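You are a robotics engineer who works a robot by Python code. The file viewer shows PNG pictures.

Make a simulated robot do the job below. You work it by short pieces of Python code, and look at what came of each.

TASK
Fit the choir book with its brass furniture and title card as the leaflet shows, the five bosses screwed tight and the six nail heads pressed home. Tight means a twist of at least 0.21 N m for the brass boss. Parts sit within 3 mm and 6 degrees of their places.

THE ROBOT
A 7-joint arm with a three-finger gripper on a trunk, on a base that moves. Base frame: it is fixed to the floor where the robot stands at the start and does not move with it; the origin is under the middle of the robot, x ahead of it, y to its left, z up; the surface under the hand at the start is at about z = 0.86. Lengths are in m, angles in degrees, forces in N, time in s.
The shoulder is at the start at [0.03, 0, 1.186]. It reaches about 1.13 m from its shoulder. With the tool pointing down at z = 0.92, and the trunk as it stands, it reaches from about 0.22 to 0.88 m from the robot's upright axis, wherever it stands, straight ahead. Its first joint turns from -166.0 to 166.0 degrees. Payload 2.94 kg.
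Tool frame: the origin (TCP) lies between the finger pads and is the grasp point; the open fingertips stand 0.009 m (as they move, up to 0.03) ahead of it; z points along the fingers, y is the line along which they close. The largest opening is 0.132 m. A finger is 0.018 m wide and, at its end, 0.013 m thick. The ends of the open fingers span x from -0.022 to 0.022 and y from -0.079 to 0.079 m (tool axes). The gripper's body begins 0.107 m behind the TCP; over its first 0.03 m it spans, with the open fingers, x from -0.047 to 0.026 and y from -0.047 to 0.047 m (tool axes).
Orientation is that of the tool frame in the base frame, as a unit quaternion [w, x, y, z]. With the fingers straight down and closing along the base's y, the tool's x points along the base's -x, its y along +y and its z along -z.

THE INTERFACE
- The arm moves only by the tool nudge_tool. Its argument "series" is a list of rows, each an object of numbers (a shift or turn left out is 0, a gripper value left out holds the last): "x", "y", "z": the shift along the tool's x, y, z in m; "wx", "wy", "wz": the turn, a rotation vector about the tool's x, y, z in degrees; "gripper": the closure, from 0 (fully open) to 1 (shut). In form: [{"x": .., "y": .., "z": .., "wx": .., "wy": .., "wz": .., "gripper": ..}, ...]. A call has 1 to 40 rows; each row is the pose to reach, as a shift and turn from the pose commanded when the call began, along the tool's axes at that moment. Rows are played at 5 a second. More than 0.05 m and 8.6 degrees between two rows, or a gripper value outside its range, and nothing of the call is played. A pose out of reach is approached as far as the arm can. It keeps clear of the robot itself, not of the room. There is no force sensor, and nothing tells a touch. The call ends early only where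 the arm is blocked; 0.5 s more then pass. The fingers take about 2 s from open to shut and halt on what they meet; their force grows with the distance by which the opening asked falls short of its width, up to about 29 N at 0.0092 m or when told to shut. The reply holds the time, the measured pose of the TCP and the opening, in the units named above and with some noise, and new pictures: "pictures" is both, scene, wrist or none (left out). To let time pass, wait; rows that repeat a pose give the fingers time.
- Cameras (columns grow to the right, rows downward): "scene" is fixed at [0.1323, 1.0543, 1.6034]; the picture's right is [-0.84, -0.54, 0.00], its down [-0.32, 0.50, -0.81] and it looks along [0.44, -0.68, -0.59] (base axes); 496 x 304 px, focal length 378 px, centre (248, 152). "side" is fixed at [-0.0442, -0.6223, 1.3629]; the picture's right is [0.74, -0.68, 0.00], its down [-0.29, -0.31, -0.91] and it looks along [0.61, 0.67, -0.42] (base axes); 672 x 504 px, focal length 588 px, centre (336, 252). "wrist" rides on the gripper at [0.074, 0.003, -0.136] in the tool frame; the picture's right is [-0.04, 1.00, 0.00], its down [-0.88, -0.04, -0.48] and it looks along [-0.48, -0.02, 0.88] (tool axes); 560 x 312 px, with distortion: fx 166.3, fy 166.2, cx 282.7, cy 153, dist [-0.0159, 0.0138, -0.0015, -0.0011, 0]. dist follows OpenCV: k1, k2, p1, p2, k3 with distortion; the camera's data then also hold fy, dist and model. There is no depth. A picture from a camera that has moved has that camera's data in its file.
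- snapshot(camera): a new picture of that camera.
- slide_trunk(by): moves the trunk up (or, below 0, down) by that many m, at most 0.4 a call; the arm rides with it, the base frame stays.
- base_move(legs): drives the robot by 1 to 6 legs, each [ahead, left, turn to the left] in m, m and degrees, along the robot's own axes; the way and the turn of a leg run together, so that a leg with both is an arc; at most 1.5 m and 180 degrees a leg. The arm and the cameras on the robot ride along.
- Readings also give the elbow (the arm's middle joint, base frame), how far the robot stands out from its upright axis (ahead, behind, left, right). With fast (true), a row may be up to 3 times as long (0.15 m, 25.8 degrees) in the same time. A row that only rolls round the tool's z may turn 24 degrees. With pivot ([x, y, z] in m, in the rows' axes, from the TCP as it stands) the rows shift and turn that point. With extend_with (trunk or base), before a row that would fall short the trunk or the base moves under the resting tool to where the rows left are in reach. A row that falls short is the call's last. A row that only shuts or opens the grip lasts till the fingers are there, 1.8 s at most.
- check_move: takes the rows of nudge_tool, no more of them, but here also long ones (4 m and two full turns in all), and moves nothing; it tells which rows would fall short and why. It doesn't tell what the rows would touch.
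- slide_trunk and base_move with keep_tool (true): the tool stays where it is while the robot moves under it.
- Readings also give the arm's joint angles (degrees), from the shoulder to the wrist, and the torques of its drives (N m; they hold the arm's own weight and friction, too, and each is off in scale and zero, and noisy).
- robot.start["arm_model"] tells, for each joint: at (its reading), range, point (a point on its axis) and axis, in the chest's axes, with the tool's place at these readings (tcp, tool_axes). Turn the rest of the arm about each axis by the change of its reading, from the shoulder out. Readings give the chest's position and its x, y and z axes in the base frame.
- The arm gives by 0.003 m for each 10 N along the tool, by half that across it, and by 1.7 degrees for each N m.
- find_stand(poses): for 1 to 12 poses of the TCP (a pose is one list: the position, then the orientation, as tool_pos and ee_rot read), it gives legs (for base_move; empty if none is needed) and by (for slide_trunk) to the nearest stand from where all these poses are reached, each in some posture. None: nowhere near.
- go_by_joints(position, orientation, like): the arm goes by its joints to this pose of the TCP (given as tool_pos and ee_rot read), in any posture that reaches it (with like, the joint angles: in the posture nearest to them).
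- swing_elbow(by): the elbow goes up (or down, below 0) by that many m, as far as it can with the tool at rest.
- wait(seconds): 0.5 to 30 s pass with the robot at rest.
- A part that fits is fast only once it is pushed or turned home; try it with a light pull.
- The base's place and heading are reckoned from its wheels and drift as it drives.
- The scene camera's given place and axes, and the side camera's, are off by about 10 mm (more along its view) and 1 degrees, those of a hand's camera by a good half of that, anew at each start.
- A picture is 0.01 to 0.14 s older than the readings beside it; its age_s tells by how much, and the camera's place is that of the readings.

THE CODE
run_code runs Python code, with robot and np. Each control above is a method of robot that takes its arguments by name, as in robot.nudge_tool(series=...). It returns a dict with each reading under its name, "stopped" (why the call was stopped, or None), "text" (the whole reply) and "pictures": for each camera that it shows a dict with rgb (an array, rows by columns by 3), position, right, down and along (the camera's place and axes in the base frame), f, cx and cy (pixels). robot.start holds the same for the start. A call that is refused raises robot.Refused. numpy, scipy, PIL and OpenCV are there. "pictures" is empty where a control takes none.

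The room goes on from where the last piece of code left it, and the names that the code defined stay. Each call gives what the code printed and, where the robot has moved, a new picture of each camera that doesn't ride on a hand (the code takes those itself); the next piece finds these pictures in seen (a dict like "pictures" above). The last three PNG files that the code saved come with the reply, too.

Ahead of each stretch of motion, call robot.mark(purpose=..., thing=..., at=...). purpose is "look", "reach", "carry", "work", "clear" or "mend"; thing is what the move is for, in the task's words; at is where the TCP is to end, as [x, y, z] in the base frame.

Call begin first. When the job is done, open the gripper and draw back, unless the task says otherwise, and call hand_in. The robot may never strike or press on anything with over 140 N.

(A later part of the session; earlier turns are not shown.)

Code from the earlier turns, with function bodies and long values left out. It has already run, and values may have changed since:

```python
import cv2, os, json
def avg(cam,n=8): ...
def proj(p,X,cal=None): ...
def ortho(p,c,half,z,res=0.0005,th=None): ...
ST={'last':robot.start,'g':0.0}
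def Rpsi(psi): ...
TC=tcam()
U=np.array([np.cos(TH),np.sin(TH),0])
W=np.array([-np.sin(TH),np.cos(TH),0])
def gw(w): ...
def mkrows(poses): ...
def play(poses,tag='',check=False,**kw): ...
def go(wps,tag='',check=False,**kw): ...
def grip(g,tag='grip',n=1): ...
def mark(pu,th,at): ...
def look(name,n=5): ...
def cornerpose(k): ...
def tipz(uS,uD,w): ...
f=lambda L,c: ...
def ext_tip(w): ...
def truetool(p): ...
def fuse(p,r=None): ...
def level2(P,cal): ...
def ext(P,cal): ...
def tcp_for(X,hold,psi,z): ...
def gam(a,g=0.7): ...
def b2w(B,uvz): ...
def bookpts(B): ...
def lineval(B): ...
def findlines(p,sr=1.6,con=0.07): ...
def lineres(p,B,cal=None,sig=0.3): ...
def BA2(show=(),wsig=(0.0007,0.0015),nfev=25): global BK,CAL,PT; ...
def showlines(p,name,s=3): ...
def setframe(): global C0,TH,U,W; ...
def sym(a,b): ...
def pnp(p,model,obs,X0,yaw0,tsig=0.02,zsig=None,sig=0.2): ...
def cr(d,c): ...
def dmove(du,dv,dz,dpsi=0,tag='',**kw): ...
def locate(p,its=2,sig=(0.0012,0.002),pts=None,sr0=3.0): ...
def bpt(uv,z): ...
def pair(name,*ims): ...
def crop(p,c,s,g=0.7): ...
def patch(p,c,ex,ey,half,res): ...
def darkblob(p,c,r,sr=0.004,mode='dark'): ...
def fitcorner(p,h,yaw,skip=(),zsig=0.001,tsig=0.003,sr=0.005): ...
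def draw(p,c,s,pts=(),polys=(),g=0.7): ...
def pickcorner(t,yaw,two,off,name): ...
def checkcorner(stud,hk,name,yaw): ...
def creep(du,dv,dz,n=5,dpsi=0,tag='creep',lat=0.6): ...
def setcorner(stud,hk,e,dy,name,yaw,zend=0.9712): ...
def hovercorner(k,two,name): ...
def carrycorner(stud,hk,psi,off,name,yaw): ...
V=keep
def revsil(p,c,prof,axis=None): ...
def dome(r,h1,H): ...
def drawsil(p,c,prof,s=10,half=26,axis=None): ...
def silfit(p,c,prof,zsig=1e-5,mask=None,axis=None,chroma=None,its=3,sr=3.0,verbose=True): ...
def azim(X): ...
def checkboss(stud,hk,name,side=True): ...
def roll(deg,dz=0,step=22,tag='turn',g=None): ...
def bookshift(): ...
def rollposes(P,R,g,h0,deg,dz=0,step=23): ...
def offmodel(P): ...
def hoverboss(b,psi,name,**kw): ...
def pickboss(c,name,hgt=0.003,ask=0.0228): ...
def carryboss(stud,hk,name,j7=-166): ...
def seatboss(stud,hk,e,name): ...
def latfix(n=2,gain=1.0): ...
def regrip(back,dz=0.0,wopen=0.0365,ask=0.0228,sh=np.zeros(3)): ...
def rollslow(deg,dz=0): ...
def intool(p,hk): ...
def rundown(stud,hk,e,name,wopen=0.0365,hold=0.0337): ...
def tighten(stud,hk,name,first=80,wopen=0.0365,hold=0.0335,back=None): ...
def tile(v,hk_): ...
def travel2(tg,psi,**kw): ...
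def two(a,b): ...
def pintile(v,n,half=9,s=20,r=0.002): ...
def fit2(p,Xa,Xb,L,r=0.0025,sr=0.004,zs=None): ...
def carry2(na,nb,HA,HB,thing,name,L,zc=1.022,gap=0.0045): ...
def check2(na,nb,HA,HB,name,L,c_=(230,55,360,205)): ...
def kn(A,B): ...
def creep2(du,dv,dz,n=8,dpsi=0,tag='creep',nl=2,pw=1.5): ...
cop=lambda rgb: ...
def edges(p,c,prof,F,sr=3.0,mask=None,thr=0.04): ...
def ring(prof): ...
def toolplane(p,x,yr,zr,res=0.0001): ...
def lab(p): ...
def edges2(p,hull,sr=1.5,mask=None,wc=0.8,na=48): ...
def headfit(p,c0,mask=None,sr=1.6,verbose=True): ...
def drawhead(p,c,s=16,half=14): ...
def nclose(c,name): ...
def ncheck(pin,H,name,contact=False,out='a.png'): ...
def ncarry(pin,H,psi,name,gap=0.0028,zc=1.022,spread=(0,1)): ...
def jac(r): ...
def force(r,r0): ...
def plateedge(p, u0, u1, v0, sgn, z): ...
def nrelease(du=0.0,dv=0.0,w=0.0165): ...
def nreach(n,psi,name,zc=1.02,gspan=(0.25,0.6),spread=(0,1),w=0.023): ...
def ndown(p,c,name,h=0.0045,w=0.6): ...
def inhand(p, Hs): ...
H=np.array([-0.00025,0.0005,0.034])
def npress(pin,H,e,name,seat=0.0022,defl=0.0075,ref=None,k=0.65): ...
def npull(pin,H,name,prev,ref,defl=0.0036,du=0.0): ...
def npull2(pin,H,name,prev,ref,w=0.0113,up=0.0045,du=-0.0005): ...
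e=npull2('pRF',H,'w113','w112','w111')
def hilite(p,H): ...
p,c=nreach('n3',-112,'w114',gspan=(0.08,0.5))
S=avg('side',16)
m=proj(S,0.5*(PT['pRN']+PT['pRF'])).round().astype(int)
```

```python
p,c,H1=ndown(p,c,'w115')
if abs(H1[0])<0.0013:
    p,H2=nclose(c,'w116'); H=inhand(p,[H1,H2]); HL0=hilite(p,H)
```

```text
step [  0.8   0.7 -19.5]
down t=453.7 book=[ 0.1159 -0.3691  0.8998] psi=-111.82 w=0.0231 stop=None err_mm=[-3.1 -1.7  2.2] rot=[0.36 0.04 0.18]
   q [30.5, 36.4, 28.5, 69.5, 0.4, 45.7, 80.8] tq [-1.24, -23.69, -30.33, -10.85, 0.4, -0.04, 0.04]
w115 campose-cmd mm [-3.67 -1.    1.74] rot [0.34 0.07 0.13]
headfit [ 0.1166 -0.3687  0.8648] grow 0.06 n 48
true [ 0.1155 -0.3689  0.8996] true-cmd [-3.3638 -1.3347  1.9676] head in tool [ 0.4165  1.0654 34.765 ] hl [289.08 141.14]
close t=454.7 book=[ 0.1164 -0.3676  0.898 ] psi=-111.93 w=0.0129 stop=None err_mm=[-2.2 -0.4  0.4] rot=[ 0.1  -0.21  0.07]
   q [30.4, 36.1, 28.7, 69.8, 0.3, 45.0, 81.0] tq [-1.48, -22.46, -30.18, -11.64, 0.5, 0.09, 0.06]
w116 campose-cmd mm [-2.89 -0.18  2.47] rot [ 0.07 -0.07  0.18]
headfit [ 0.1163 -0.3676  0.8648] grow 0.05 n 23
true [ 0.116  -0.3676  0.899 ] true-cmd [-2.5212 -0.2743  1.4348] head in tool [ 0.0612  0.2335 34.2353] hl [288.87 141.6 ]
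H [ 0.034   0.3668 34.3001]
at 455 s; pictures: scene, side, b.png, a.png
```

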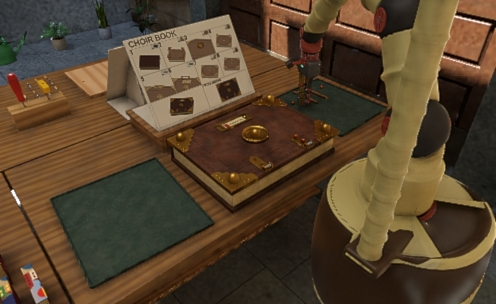

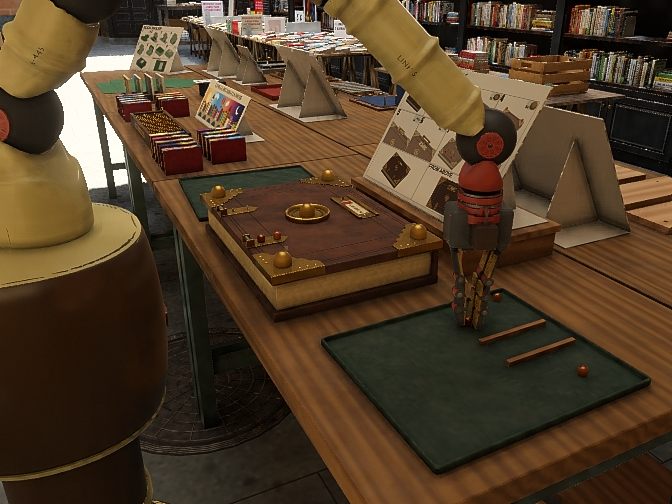

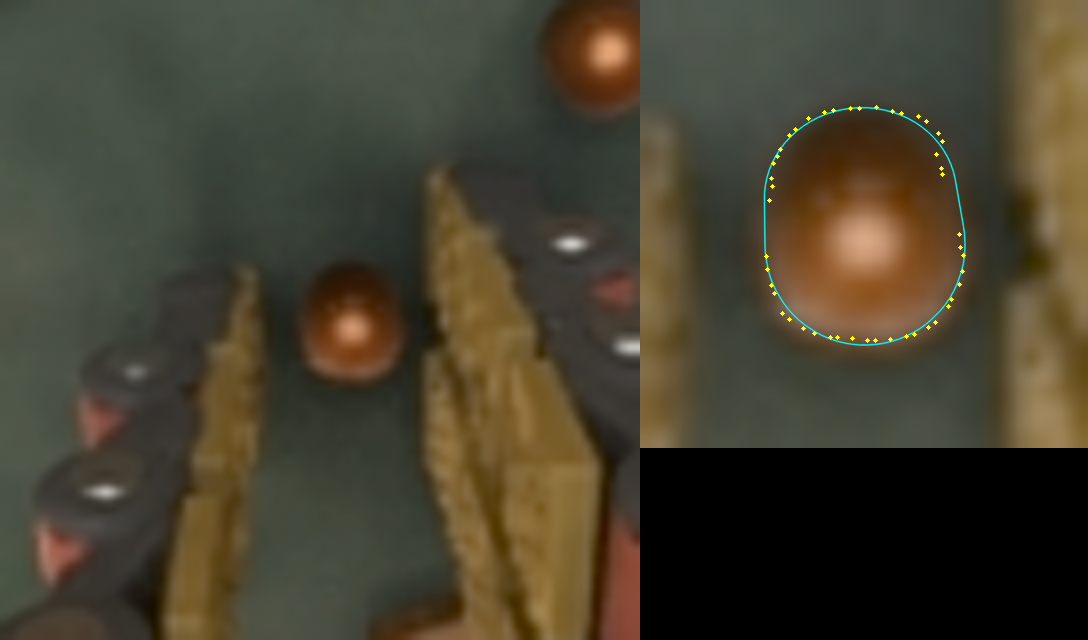

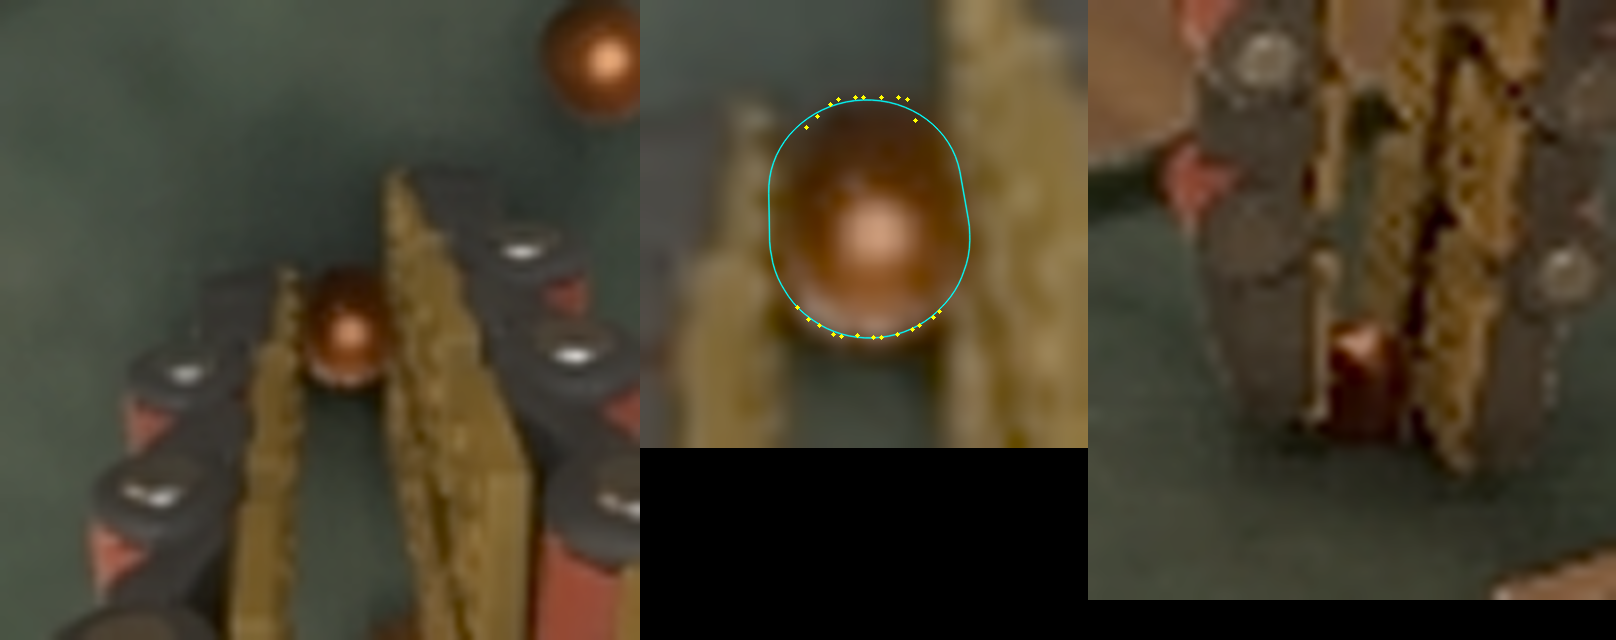

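```python
H=np.array([-0.00035,0.00045,0.0351])
e=ncarry('pLN',H,-90,'w117',zc=1.024)
```

```text
carry t=460.3 book=[-0.1267  0.0842  0.9941] psi=-90.06 w=0.0129 stop=None err_mm=[-2.8 -2.1  3. ] rot=[ 0.25  0.04 -0.06]
   q [-17.1, -11.0, 39.6, 118.9, 0.5, 32.4, 106.6] tq [-1.7, -8.96, -21.87, -8.49, 0.32, 0.15, 0.09]
w117 campose-cmd mm [-3.81 -0.85  2.24] rot [ 0.22  0.06 -0.12]
locate n_u 158 n_v 62 rms 0.13 adj [ 0.9  0.8 -0.6 -0.5 -0.8 -0.1] sd [0.15 0.13 0.23] tcp [-0.1266  0.0857  0.9931] psi -90.1 true-cmd [-2.3 -0.7  2. ]
head-pin mm (u,v,base over cover) [-0.54  0.31 14.51] hl shift [0.23 0.24] cmd base z 12.5
at 460 s; pictures: scene, side, a.png
```

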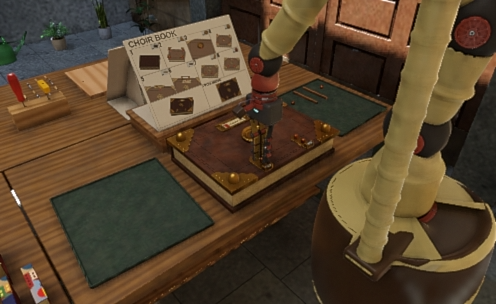

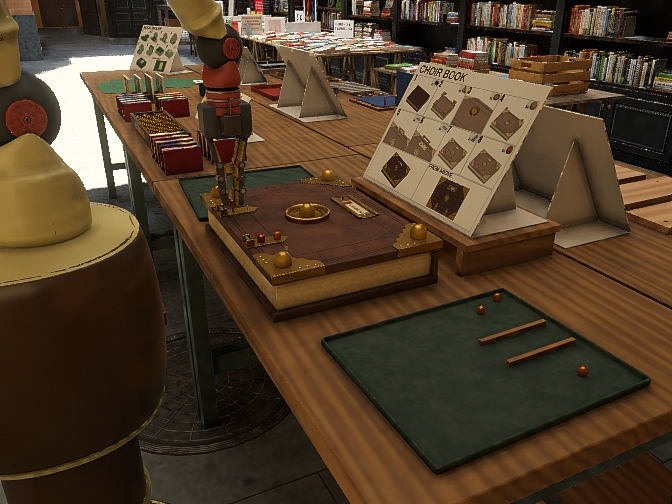

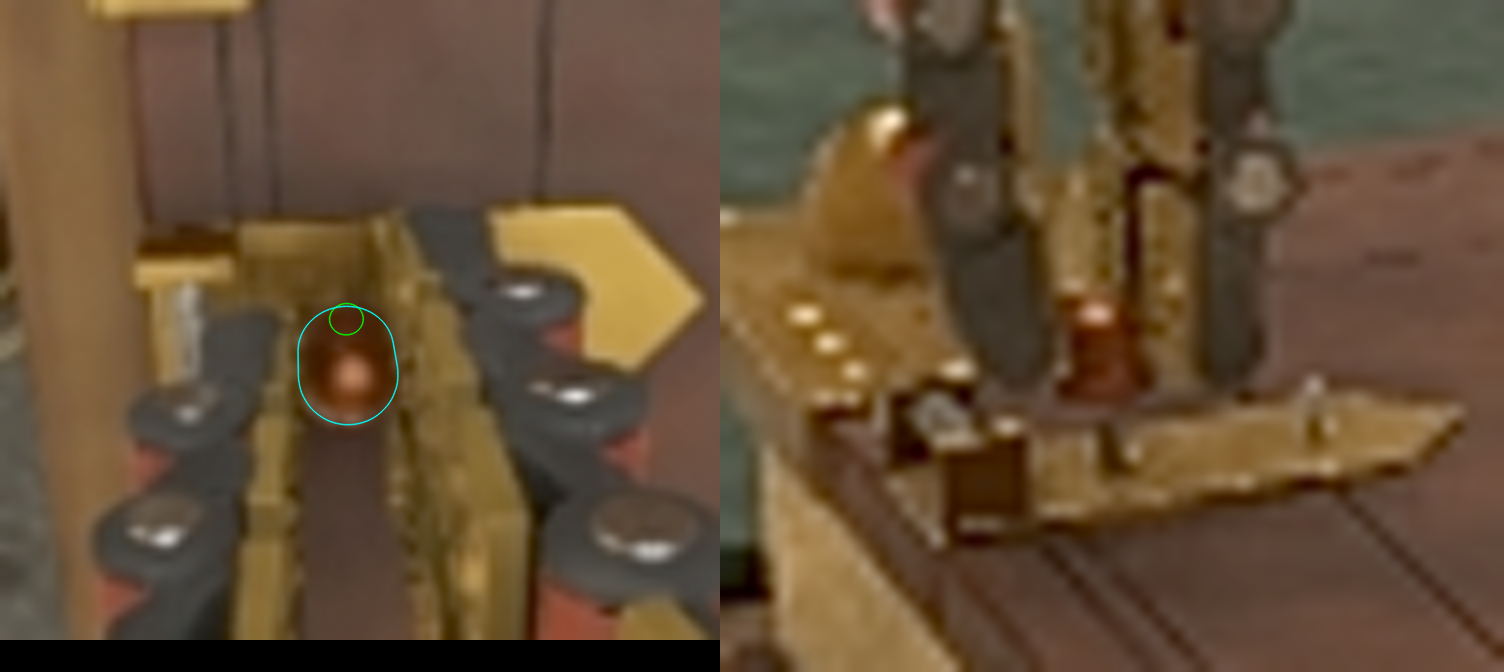

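```python
e=npress('pLN',H,e,'w118',ref='w117',defl=0.0082,k=0.7)
```

```text
press t=463.0 book=[-0.1258  0.0853  0.9799] psi=-90.06 w=0.0129 stop=None err_mm=[-1.9 -1.   7.3] rot=[ 0.14  0.39 -0.06]
   q [-17.2, -9.1, 40.7, 117.9, 0.3, 30.9, 106.8] tq [-2.19, -5.31, -15.83, -7.71, 0.64, -2.73, 0.13]
w118 campose-cmd mm [-4.17 -1.52  7.5 ] rot [ 0.11  0.27 -0.09]
locate n_u 156 n_v 54 rms 0.12 adj [ 0.9  0.5  0.1  0.1 -0.9 -0.3] sd [0.16 0.11 0.25] tcp [-0.1259  0.0855  0.98  ] psi -90.09 true-cmd [-2.  -0.8  7.5]
head-pin mm (u,v,base over cover) [0.04 0.02 1.45] hl shift [0.29 1.05] cmd base z -6.0
force (array([  7.5,   4.1, -20.9]), array([ 0.1, -1.9,  1.6,  1. ,  0.1, -0.4,  0. ]))
at 463 s; pictures: scene, side, a.png
```

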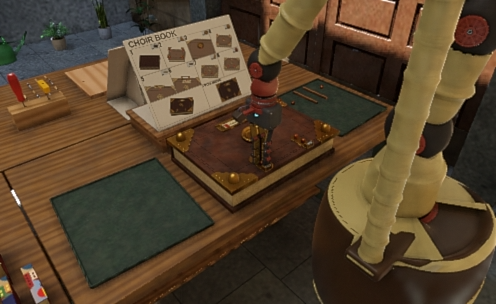

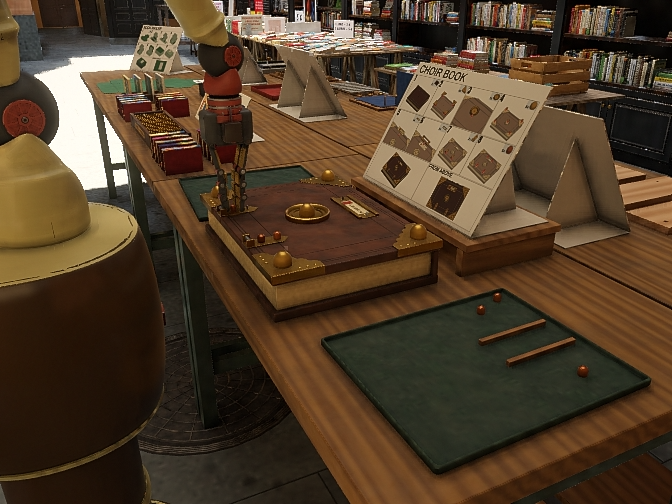

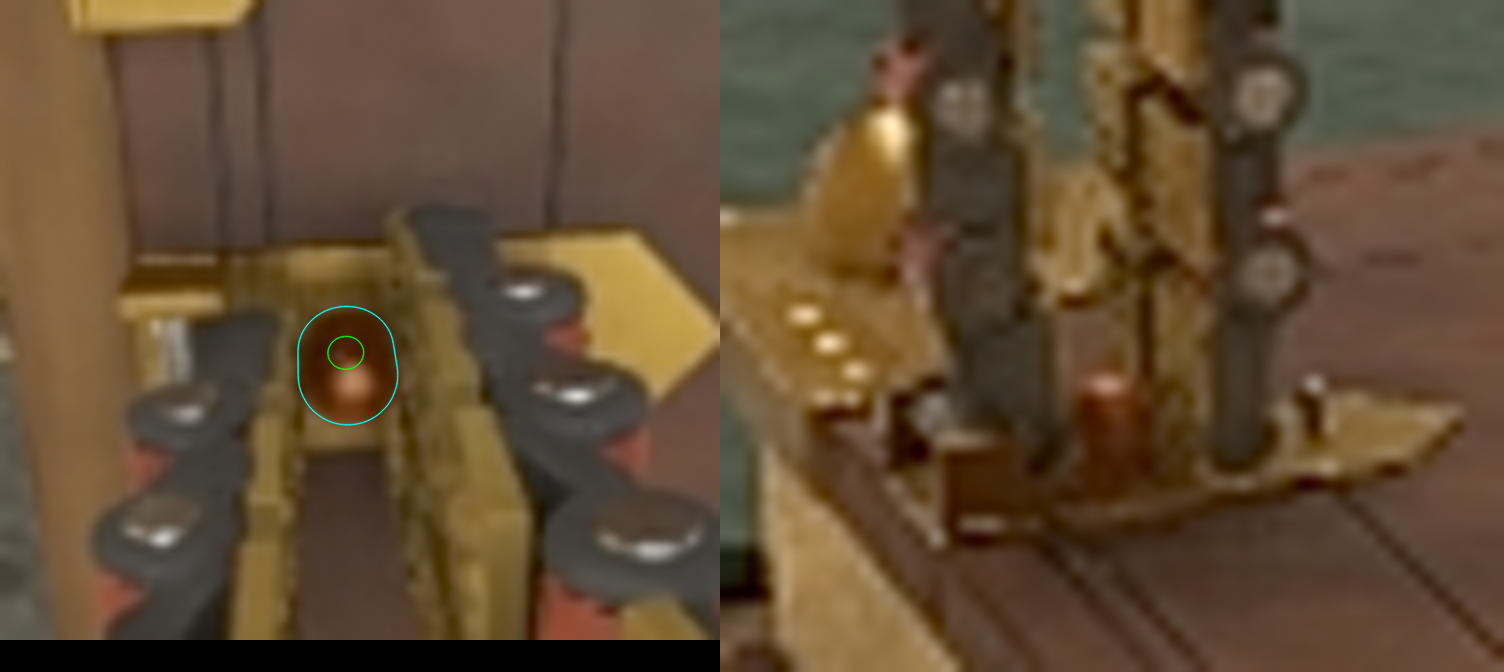

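```python
e=npull2('pLN',H,'w119','w118','w117',du=-0.0005,up=0.004)
print(hilite(V['w118'],H),hilite(V['w119'],H))
```

```text
pull t=465.1 book=[-0.1269  0.0852  0.9814] psi=-90.06 w=0.0129 stop=None err_mm=[-2.5 -0.9 -2.6] rot=[-0.23  0.12 -0.06]
   q [-17.5, -10.1, 40.5, 118.7, -0.3, 30.8, 107.6] tq [-2.49, -10.0, -24.05, -9.29, 0.91, 0.72, 0.07]
w119 campose-cmd mm [-2.69 -0.97 -1.18] rot [-0.22  0.   -0.03]
locate n_u 157 n_v 54 rms 0.11 adj [ 0.6  0.  -0.2  1.4 -1.6 -0.2] sd [0.17 0.11 0.26] tcp [-0.1262  0.0856  0.9818] psi -90.05 true-cmd [-1.8 -0.7 -2.2]
head-pin mm (u,v,base over cover) [-0.04  0.02  3.22] hl shift [0.32 0.4 ] cmd base z 5.5
force (array([-2.3,  2.3,  5.8]), array([ 0.2,  0.7, -0.6, -0.3,  0.1,  0.1, -0. ])) tcp rose mm 1.76 slip mm 1.55
[289.16 142.65] [289.19 142.  ]
at 465 s; pictures: scene, side, a.png
```

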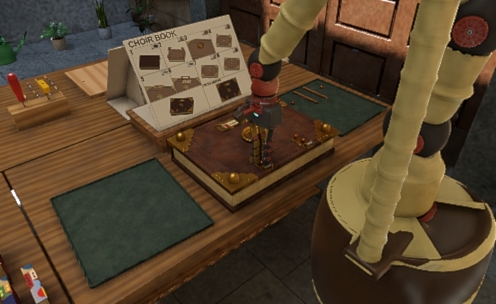

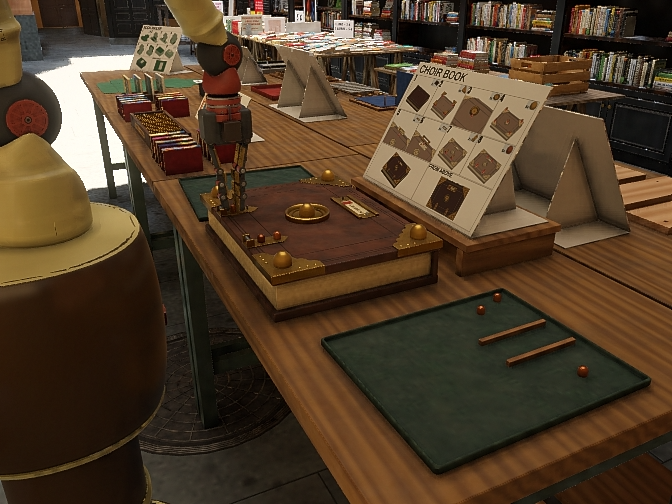

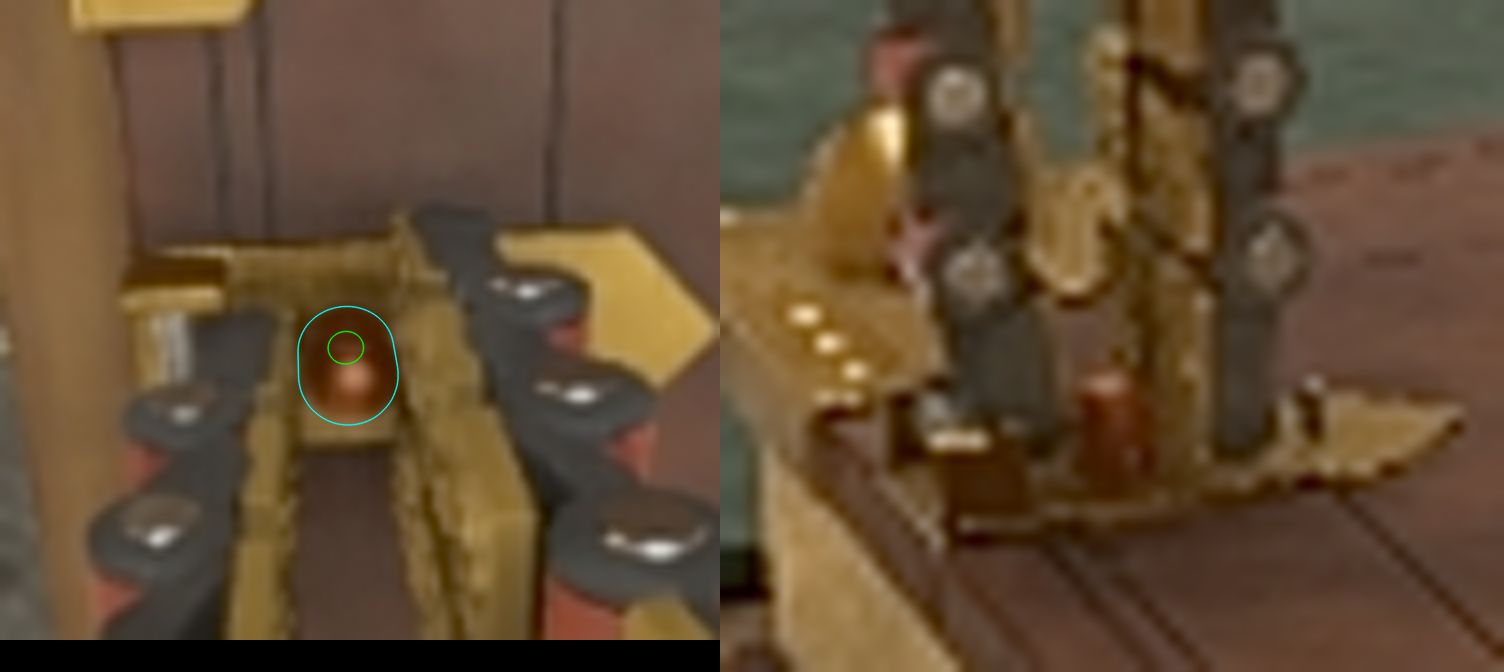

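```python
mark('clear','nail head',ST['P'])
grip(gw(0.015),'release')
p,c=nreach('n4',-140,'w120',gspan=(0.15,0.5))
```

```text
release t=466.2 book=[-0.1266  0.0832  0.9836] psi=-89.99 w=0.0146 stop=None err_mm=[-2.8 -2.9 -0.4] rot=[-0.18 -0.14  0.01]
   q [-17.3, -10.3, 40.4, 118.8, -0.2, 30.8, 107.3] tq [-1.83, -9.2, -22.02, -9.04, 0.33, 0.06, 0.12]
to n4 t=471.8 book=[ 0.1581 -0.3487  0.9169] psi=-139.90 w=0.0228 stop=None err_mm=[-3.1 -2.1  0.3] rot=[ 0.36 -0.05  0.1 ]
   q [27.3, 39.0, 25.8, 65.2, 0.4, 49.8, 112.2] tq [-1.87, -23.56, -31.14, -11.51, 0.36, 0.14, 0.15]
w120 campose-cmd mm [-1.99 -1.36  1.19] rot [ 0.17 -0.05  0.05]
sil [ 0.1598 -0.3477  0.8648] grow px -0.86 n 48 mad 0.16
headfit [ 0.1595 -0.3483  0.8648] grow 0.18 n 48
true [ 0.1586 -0.3481  0.9173] true-cmd [-2.5654 -1.7547  0.7546] head in tool [ 0.4904  0.918  52.5296] chroma [ 1.1151  0.6584 52.5322]
at 472 s; pictures: scene, side, a.png
```

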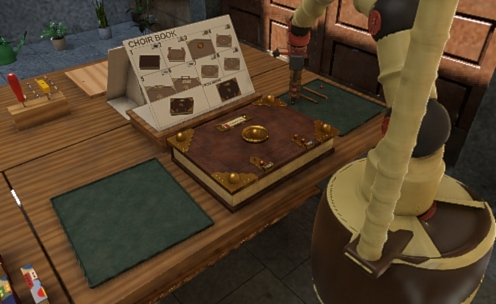

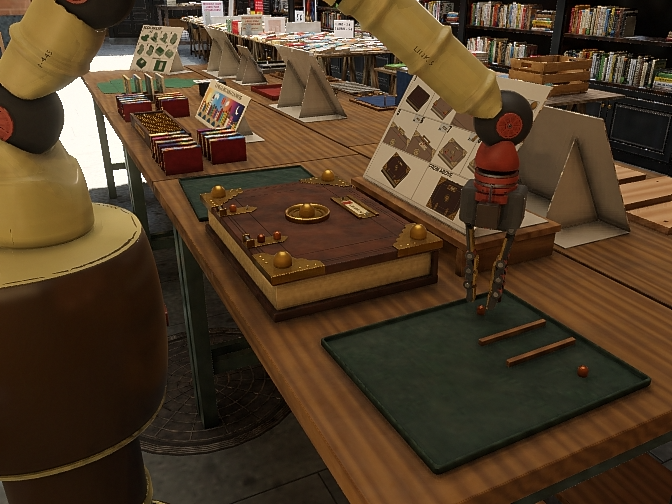

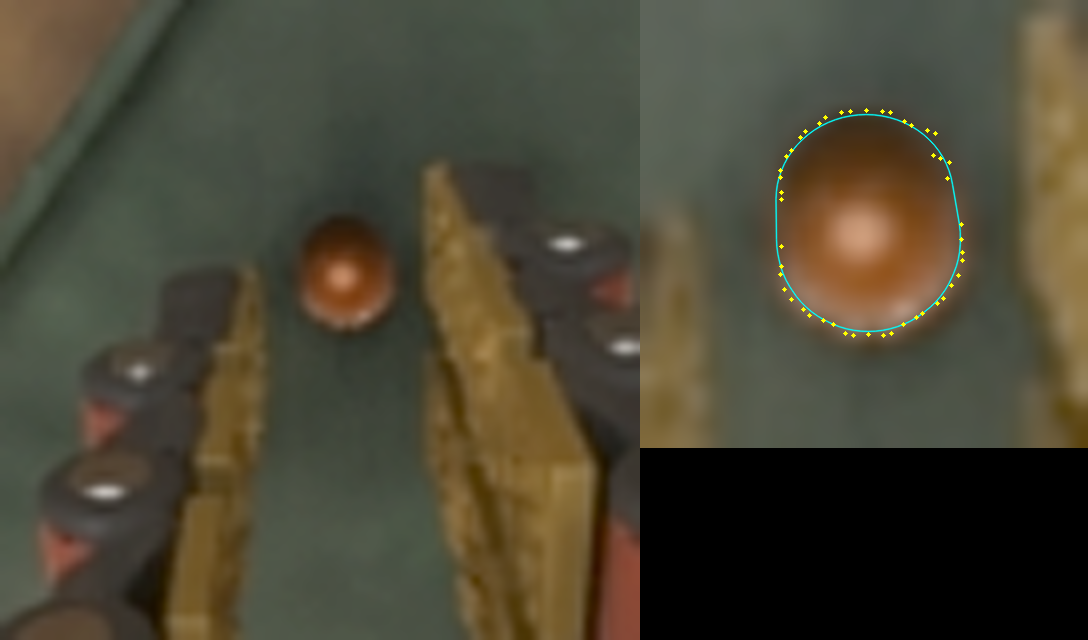

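```python
p,c,H1=ndown(p,c,'w121',h=0.004)
if abs(H1[0])<0.0013:
    p,H2=nclose(c,'w122'); H=inhand(p,[H1,H2]); HL0=hilite(p,H)
```

```text
step [  0.7  -0.1 -19.5]
down t=473.4 book=[ 0.1611 -0.3469  0.8971] psi=-139.90 w=0.0228 stop=None err_mm=[-0.4 -1.   0. ] rot=[ 0.36 -0.05  0.1 ]
   q [27.2, 40.8, 26.2, 64.4, 0.4, 48.5, 112.2] tq [-1.29, -23.54, -30.93, -12.22, 0.42, 0.23, 0.08]
w121 campose-cmd mm [-2.93 -1.1   0.71] rot [ 0.4  -0.01  0.14]
headfit [ 0.1597 -0.3474  0.8648] grow 0.11 n 48
true [ 0.16   -0.3473  0.8975] true-cmd [-1.6701 -1.0652  0.3573] head in tool [-0.361   0.1256 32.6562] hl [287.88 143.04]
close t=474.7 book=[ 0.1609 -0.347   0.897 ] psi=-139.90 w=0.0122 stop=None err_mm=[-0.7 -1.  -0.1] rot=[ 0.04 -0.22  0.1 ]
   q [27.2, 40.4, 26.4, 64.7, 0.3, 47.9, 112.3] tq [-1.36, -23.76, -31.39, -11.93, 0.38, -0.05, 0.11]
w122 campose-cmd mm [-1.79 -1.57  1.07] rot [-0.01 -0.28  0.13]
headfit [ 0.1609 -0.3477  0.8648] grow 0.08 n 24
true [ 0.1604 -0.3474  0.8976] true-cmd [-1.2516 -1.3003  0.4855] head in tool [ 0.0378  0.5246 32.7867] hl [288.59 142.56]
H [-0.1193  0.5123 33.1607]
at 475 s; pictures: scene, side, b.png, a.png
```

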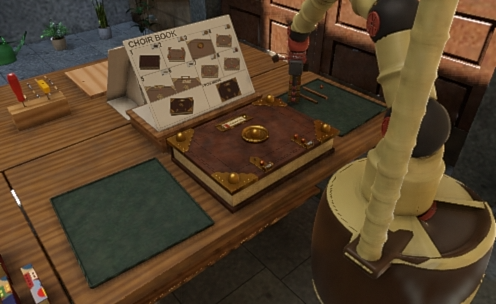

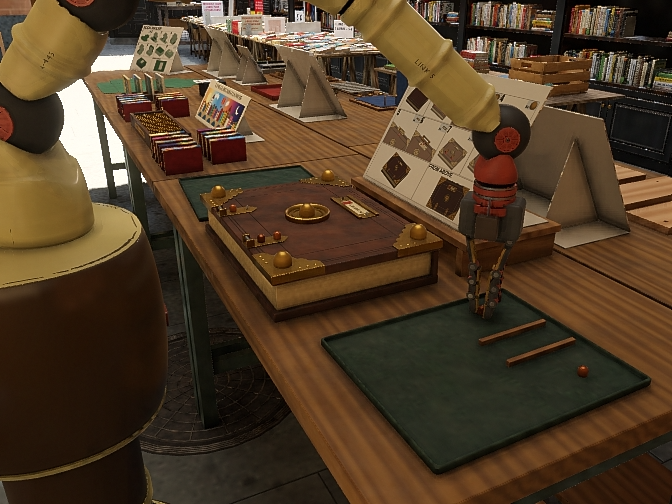

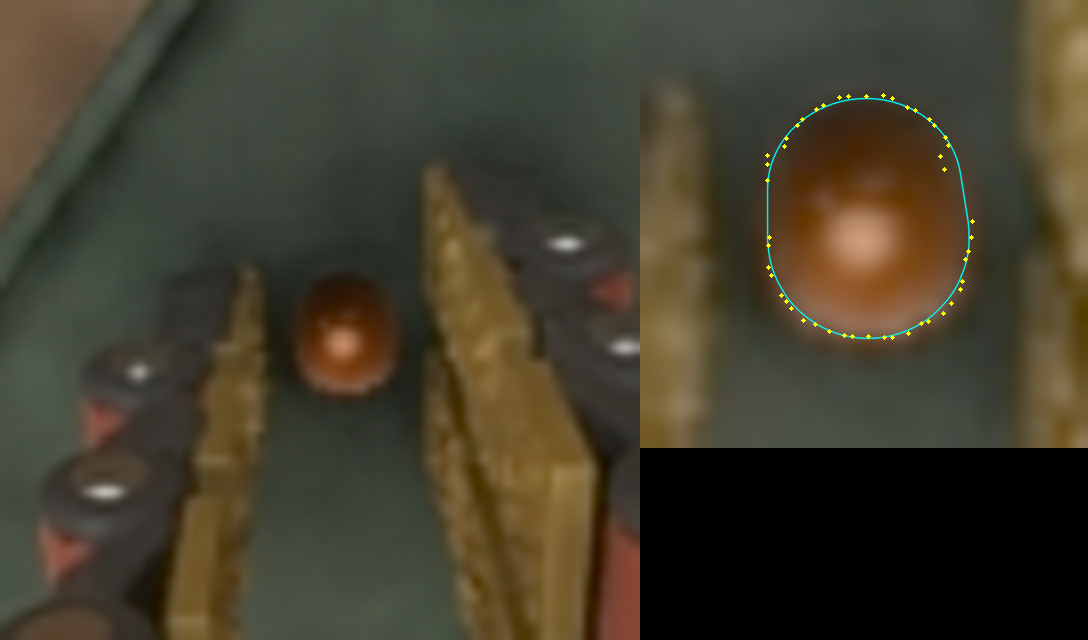

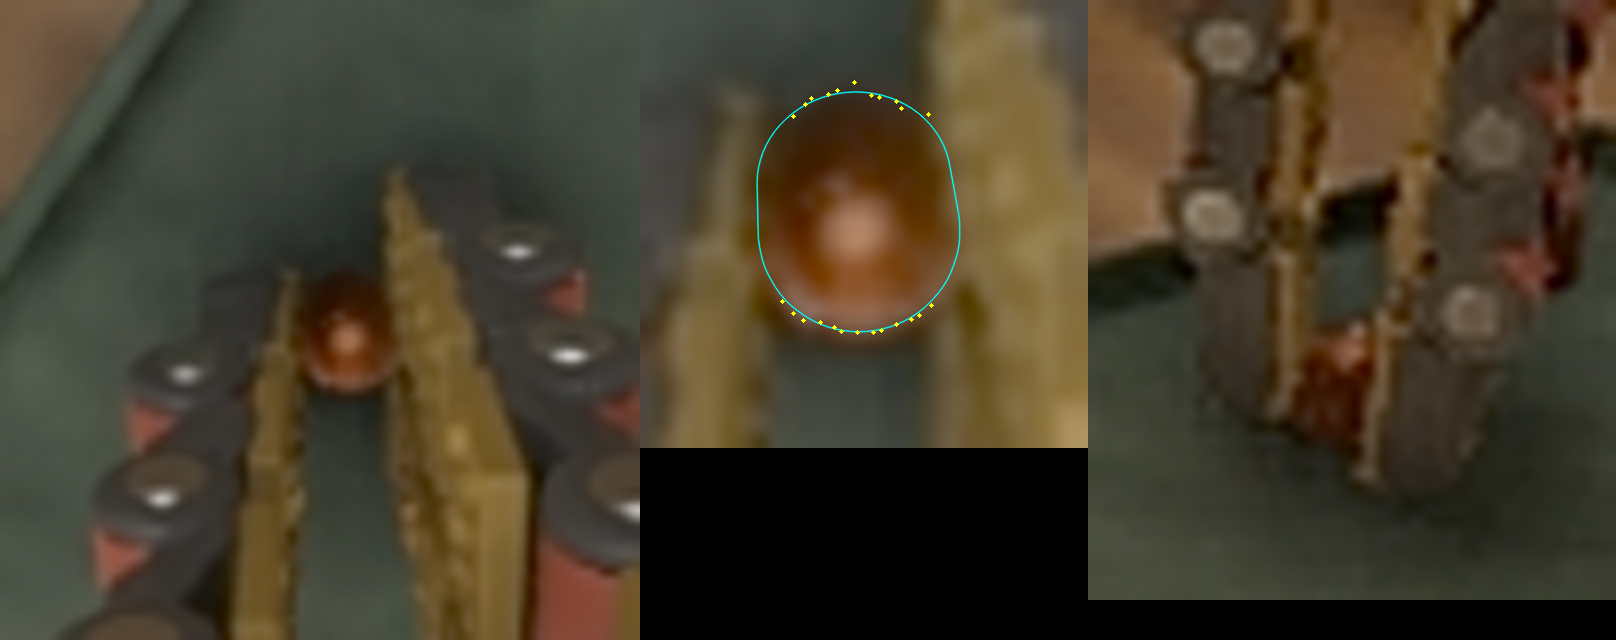

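```python
H=np.array([-0.0005,0.0005,0.0341])
e=ncarry('pLF',H,-135,'w123',zc=1.024)
```

```text
carry t=480.4 book=[-0.0961  0.0856  0.9891] psi=-135.06 w=0.0122 stop=None err_mm=[-2.3 -1.1 -0.6] rot=[ 0.05 -0.22 -0.06]
   q [-16.1, -7.3, 39.4, 114.7, 0.2, 32.9, 150.9] tq [-1.84, -10.37, -23.11, -8.94, 0.27, 0.1, 0.12]
w123 campose-cmd mm [-4.11 -0.55  0.77] rot [ 0.01 -0.32 -0.22]
locate n_u 48 n_v 78 rms 0.06 adj [2.2 1.3 0.2 0.8 1.2 0.5] sd [0.19 0.18 0.17] tcp [-0.0954  0.0875  0.99  ] psi -135.11 true-cmd [-1.2  0.5  0.4]
head-pin mm (u,v,base over cover) [ 0.51  1.72 12.45] hl shift [ 0.23 -0.11] cmd base z 12.1
at 480 s; pictures: scene, side, a.png
```

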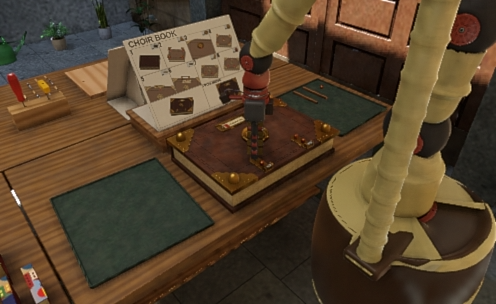

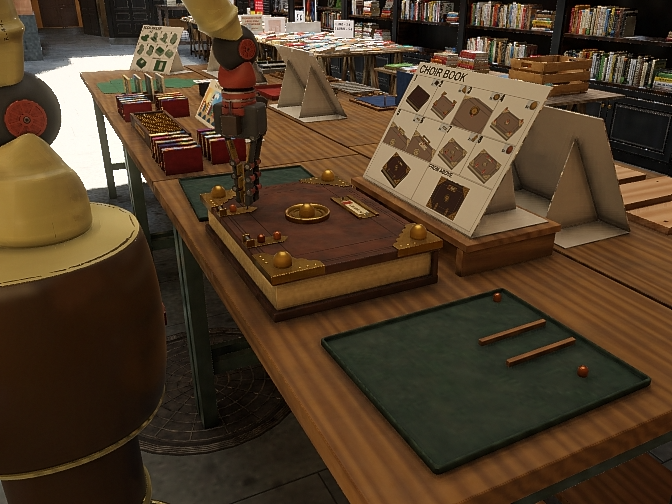

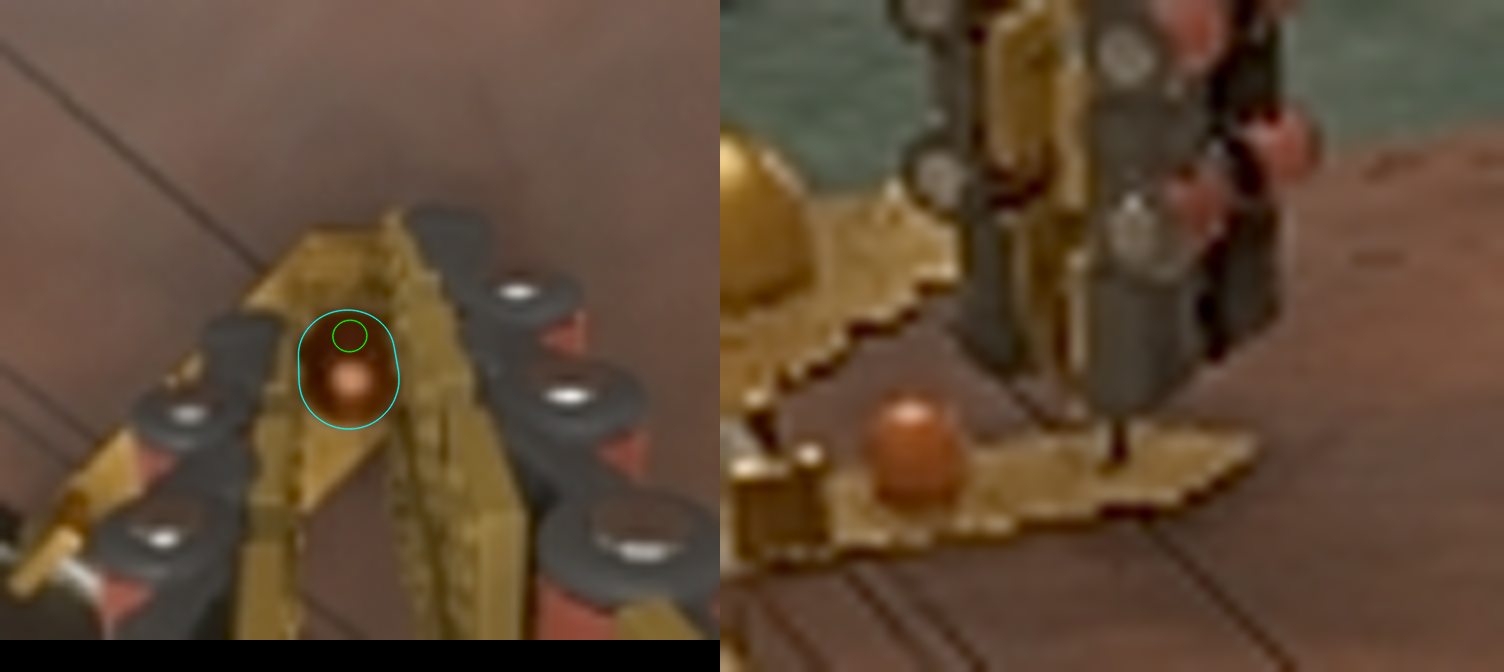

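```python
creep2(-0.9*e[0],-0.8*e[1],-0.0003,n=2,pw=1,tag='align')
e=ncheck('pLF',H,'w124')
if np.hypot(e[0],e[1])<0.0009: e=npress('pLF',H,e,'w125',ref='w124',defl=0.008,k=0.6)
```

```text
align t=481.1 book=[-0.0967  0.0851  0.9892] psi=-135.06 w=0.0122 stop=None err_mm=[-2.3 -0.2 -0.2] rot=[ 0.05 -0.22 -0.06]
   q [-16.0, -7.4, 39.4, 114.8, 0.1, 32.8, 150.9] tq [-1.8, -10.56, -22.99, -8.66, 0.28, -0.03, 0.12]
w124 campose-cmd mm [-2.74  0.21  1.59] rot [-0.02 -0.23 -0.16]
locate n_u 47 n_v 76 rms 0.06 adj [ 1.6  0.  -0.5  1.   0.8 -0.3] sd [0.19 0.19 0.17] tcp [-0.0956  0.0858  0.9895] psi -135.13 true-cmd [-1.   0.2  0.2]
head-pin mm (u,v,base over cover) [ 0.32  0.03 11.94] hl shift [ 0.23 -0.11] cmd base z 11.8
press t=483.8 book=[-0.0955  0.0852  0.9796] psi=-135.20 w=0.0122 stop=None err_mm=[-0.9 -0.4  7.8] rot=[ 0.19 -0.31 -0.2 ]
   q [-15.8, -6.3, 40.2, 114.3, 0.4, 31.5, 150.5] tq [-0.97, -5.68, -14.94, -5.94, 0.1, -1.38, 0.08]
w125 campose-cmd mm [-2.25  0.45  8.39] rot [ 0.18 -0.27 -0.18]
locate n_u 43 n_v 74 rms 0.09 adj [ 0.4  0.  -0.1 -0.6 -0.7  0.6] sd [0.18 0.19 0.18] tcp [-0.0957  0.0855  0.9798] psi -135.15 true-cmd [-1.  -0.1  8. ]
head-pin mm (u,v,base over cover) [ 0.25 -0.15  2.22] hl shift [ 0.16 -0.15] cmd base z -5.8
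force (array([  4.2,  -0.6, -19.1]), array([ 0.2, -1.6,  1.9,  0.3,  0.1, -0.2, -0. ]))
at 484 s; pictures: scene, side, a.png
```

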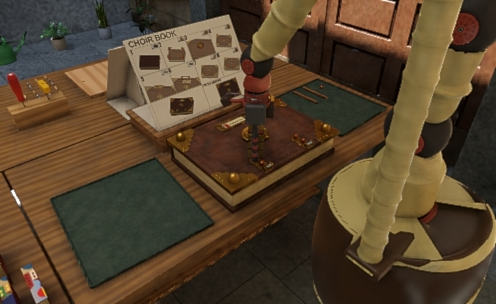

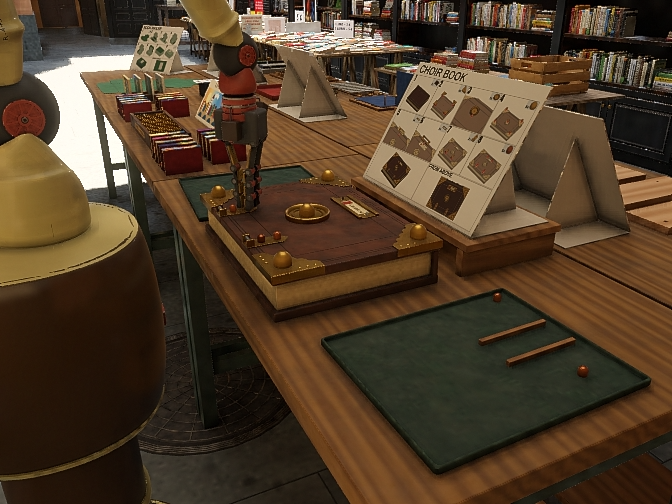

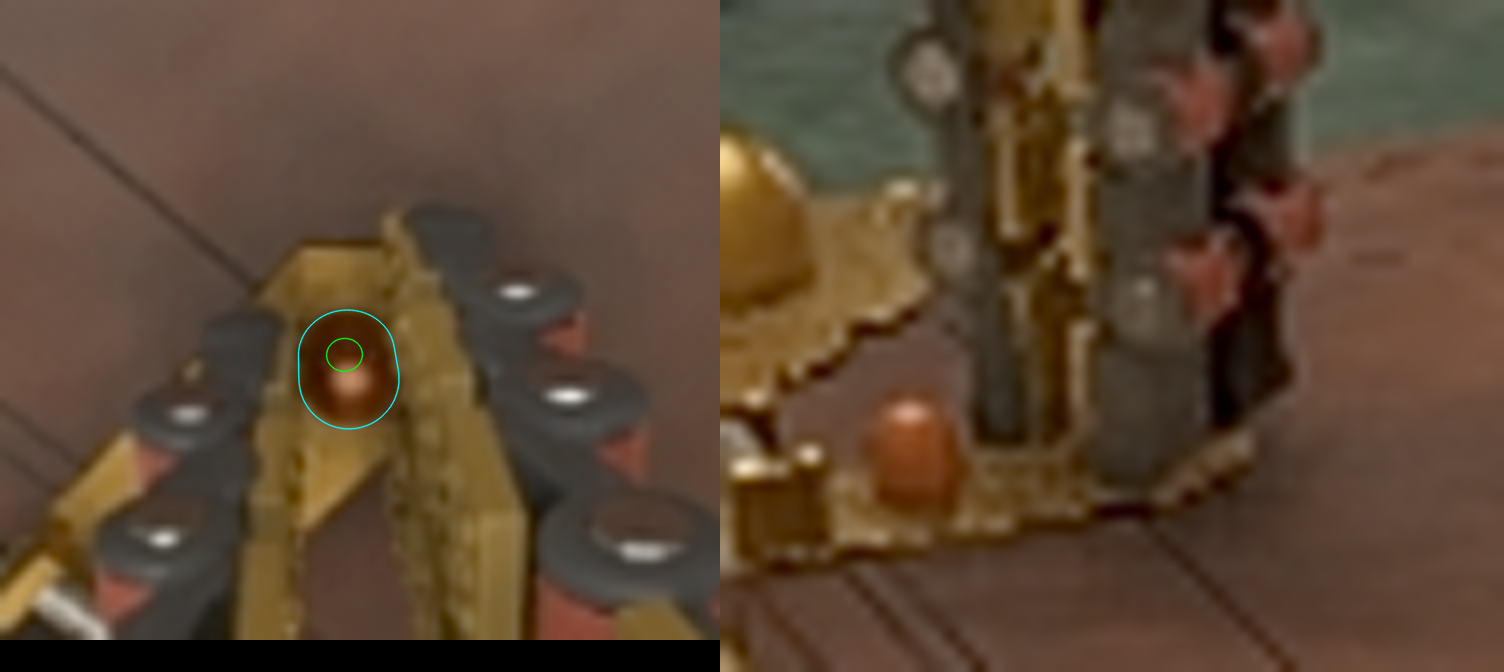

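```python
e=npull2('pLF',H,'w126','w125','w124',w=0.0110,du=-0.0003,up=0.0032)
print(hilite(V['w125'],H),hilite(V['w126'],H))
```

```text
pull t=486.1 book=[-0.0969  0.084   0.982 ] psi=-135.20 w=0.013 stop=None err_mm=[-2.3 -1.2 -1. ] rot=[ 0.17 -0.2  -0.2 ]
   q [-15.8, -6.8, 39.9, 114.7, 0.5, 31.8, 150.4] tq [-1.55, -10.21, -23.25, -8.37, 0.04, 1.01, 0.12]
w126 campose-cmd mm [-1.52 -0.57  0.33] rot [ 0.2  -0.21 -0.2 ]
locate n_u 44 n_v 75 rms 0.08 adj [ 1.   0.3 -1.   0.5  0.3  0.4] sd [0.18 0.19 0.18] tcp [-0.0958  0.0851  0.9816] psi -135.17 true-cmd [-0.9 -0.6 -1.4]
head-pin mm (u,v,base over cover) [ 0.1  -0.61  4.04] hl shift [-0.21 -1.23] cmd base z 5.4
force (array([-2.4, -1.7,  2.8]), array([-0.1,  0.8, -0.4, -0.7, -0.1,  0.2,  0. ])) tcp rose mm 1.82 slip mm 2.57
[288.75 142.41] [288.38 141.33]
at 486 s; pictures: scene, side, a.png
```

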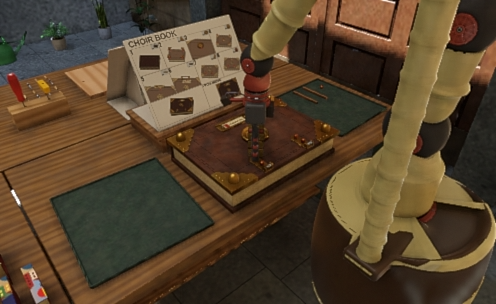

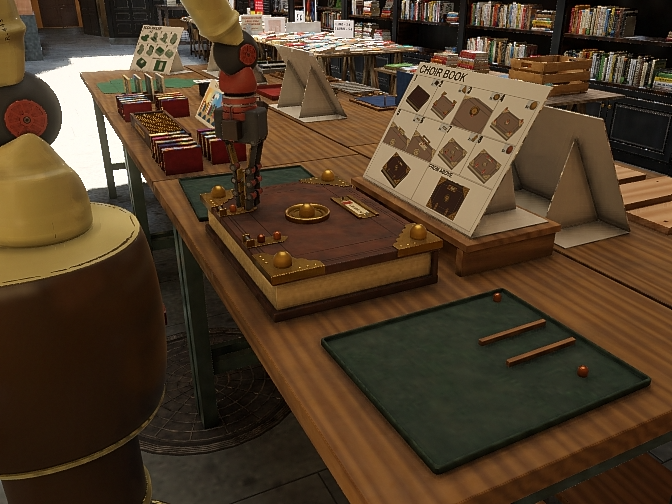

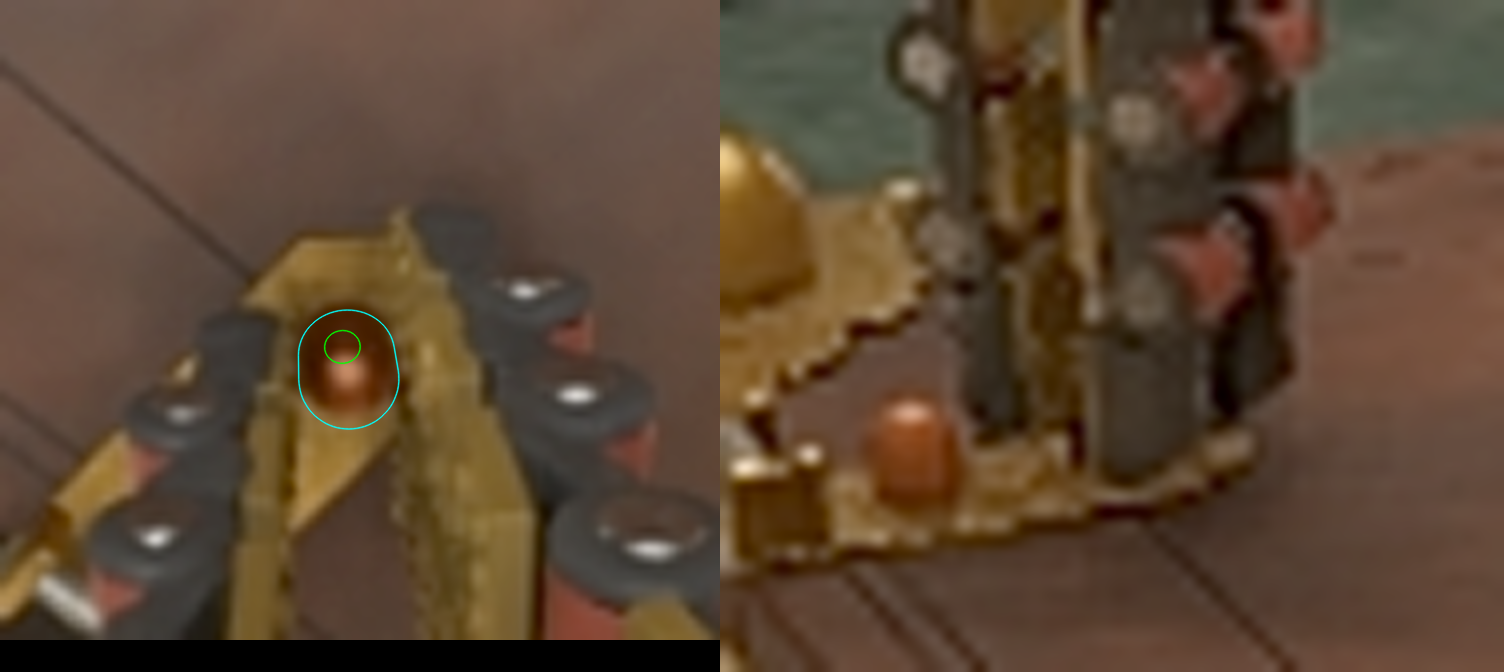

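```python
mark('clear','nail head',ST['P'])
grip(gw(0.0172),'release')
p,c=nreach('n5',-109.5,'w127',w=0.0172)
im,back=ortho(p,c,(0.04,0.04),0.8705,res=0.0001); im=gam(im,0.6).copy()
def footprint(Pt,psi,w):
    R=Rpsi(psi); o=[]
    for x0,x1,y0,y1 in ((-0.022,-0.004,w/2,w/2+0.0128),(0.004,0.022,w/2,w/2+0.0128),(-0.009,0.009,-w/2-0.0128,-w/2)):
        o.append(np.array([Pt+R@[x,y,0] for x,y in ((x0,y0),(x1,y0),(x1,y1),(x0,y1))]))
    return o
for F in footprint(tcp_for(c,np.array([0,0.0012,0]),-109.5,0),-109.5,0.0172):
    d=F-c; cv2.polylines(im,[np.int32(np.stack([400-d@W/0.0001,400-d@U/0.0001],1))],True,(0,255,255),1)
pair('b.png',im)
S=avg('side',16); m=proj(S,0.5*(PT['pLN']+PT['pLF'])).round().astype(int); pair('c.png',crop(S,(m[0]-30,m[1]-18,m[0]+30,m[1]+14),22))
```

```text
release t=487.1 book=[-0.0953  0.0838  0.9827] psi=-135.20 w=0.0168 stop=None err_mm=[-0.8 -1.9 -0.3] rot=[ 0.14 -0.08 -0.2 ]
   q [-15.8, -6.8, 39.8, 114.7, 0.4, 32.2, 150.5] tq [-1.66, -9.84, -23.26, -9.08, 0.33, 0.21, 0.07]
to n5 t=492.5 book=[ 0.212  -0.3264  0.9165] psi=-109.41 w=0.0168 stop=None err_mm=[-0.7 -2.1 -0.5] rot=[ 0.46 -0.15  0.09]
   q [24.0, 45.2, 22.4, 58.0, 0.6, 54.2, 84.9] tq [-1.94, -25.52, -31.63, -12.35, 0.39, -0.07, 0.16]
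w127 campose-cmd mm [-2.37 -0.66  1.67] rot [ 0.41 -0.06  0.14]
sil [ 0.2119 -0.3251  0.8648] grow px -0.83 n 48 mad 0.13
headfit [ 0.2118 -0.3255  0.8648] grow 0.17 n 44
true [ 0.211  -0.326   0.9176] true-cmd [-1.5447 -1.3715  0.5976] head in tool [ 0.4156  0.7991 52.7766] chroma [ 0.8019  0.7413 52.7796]
at 492 s; pictures: scene, side, a.png, b.png, c.png
```

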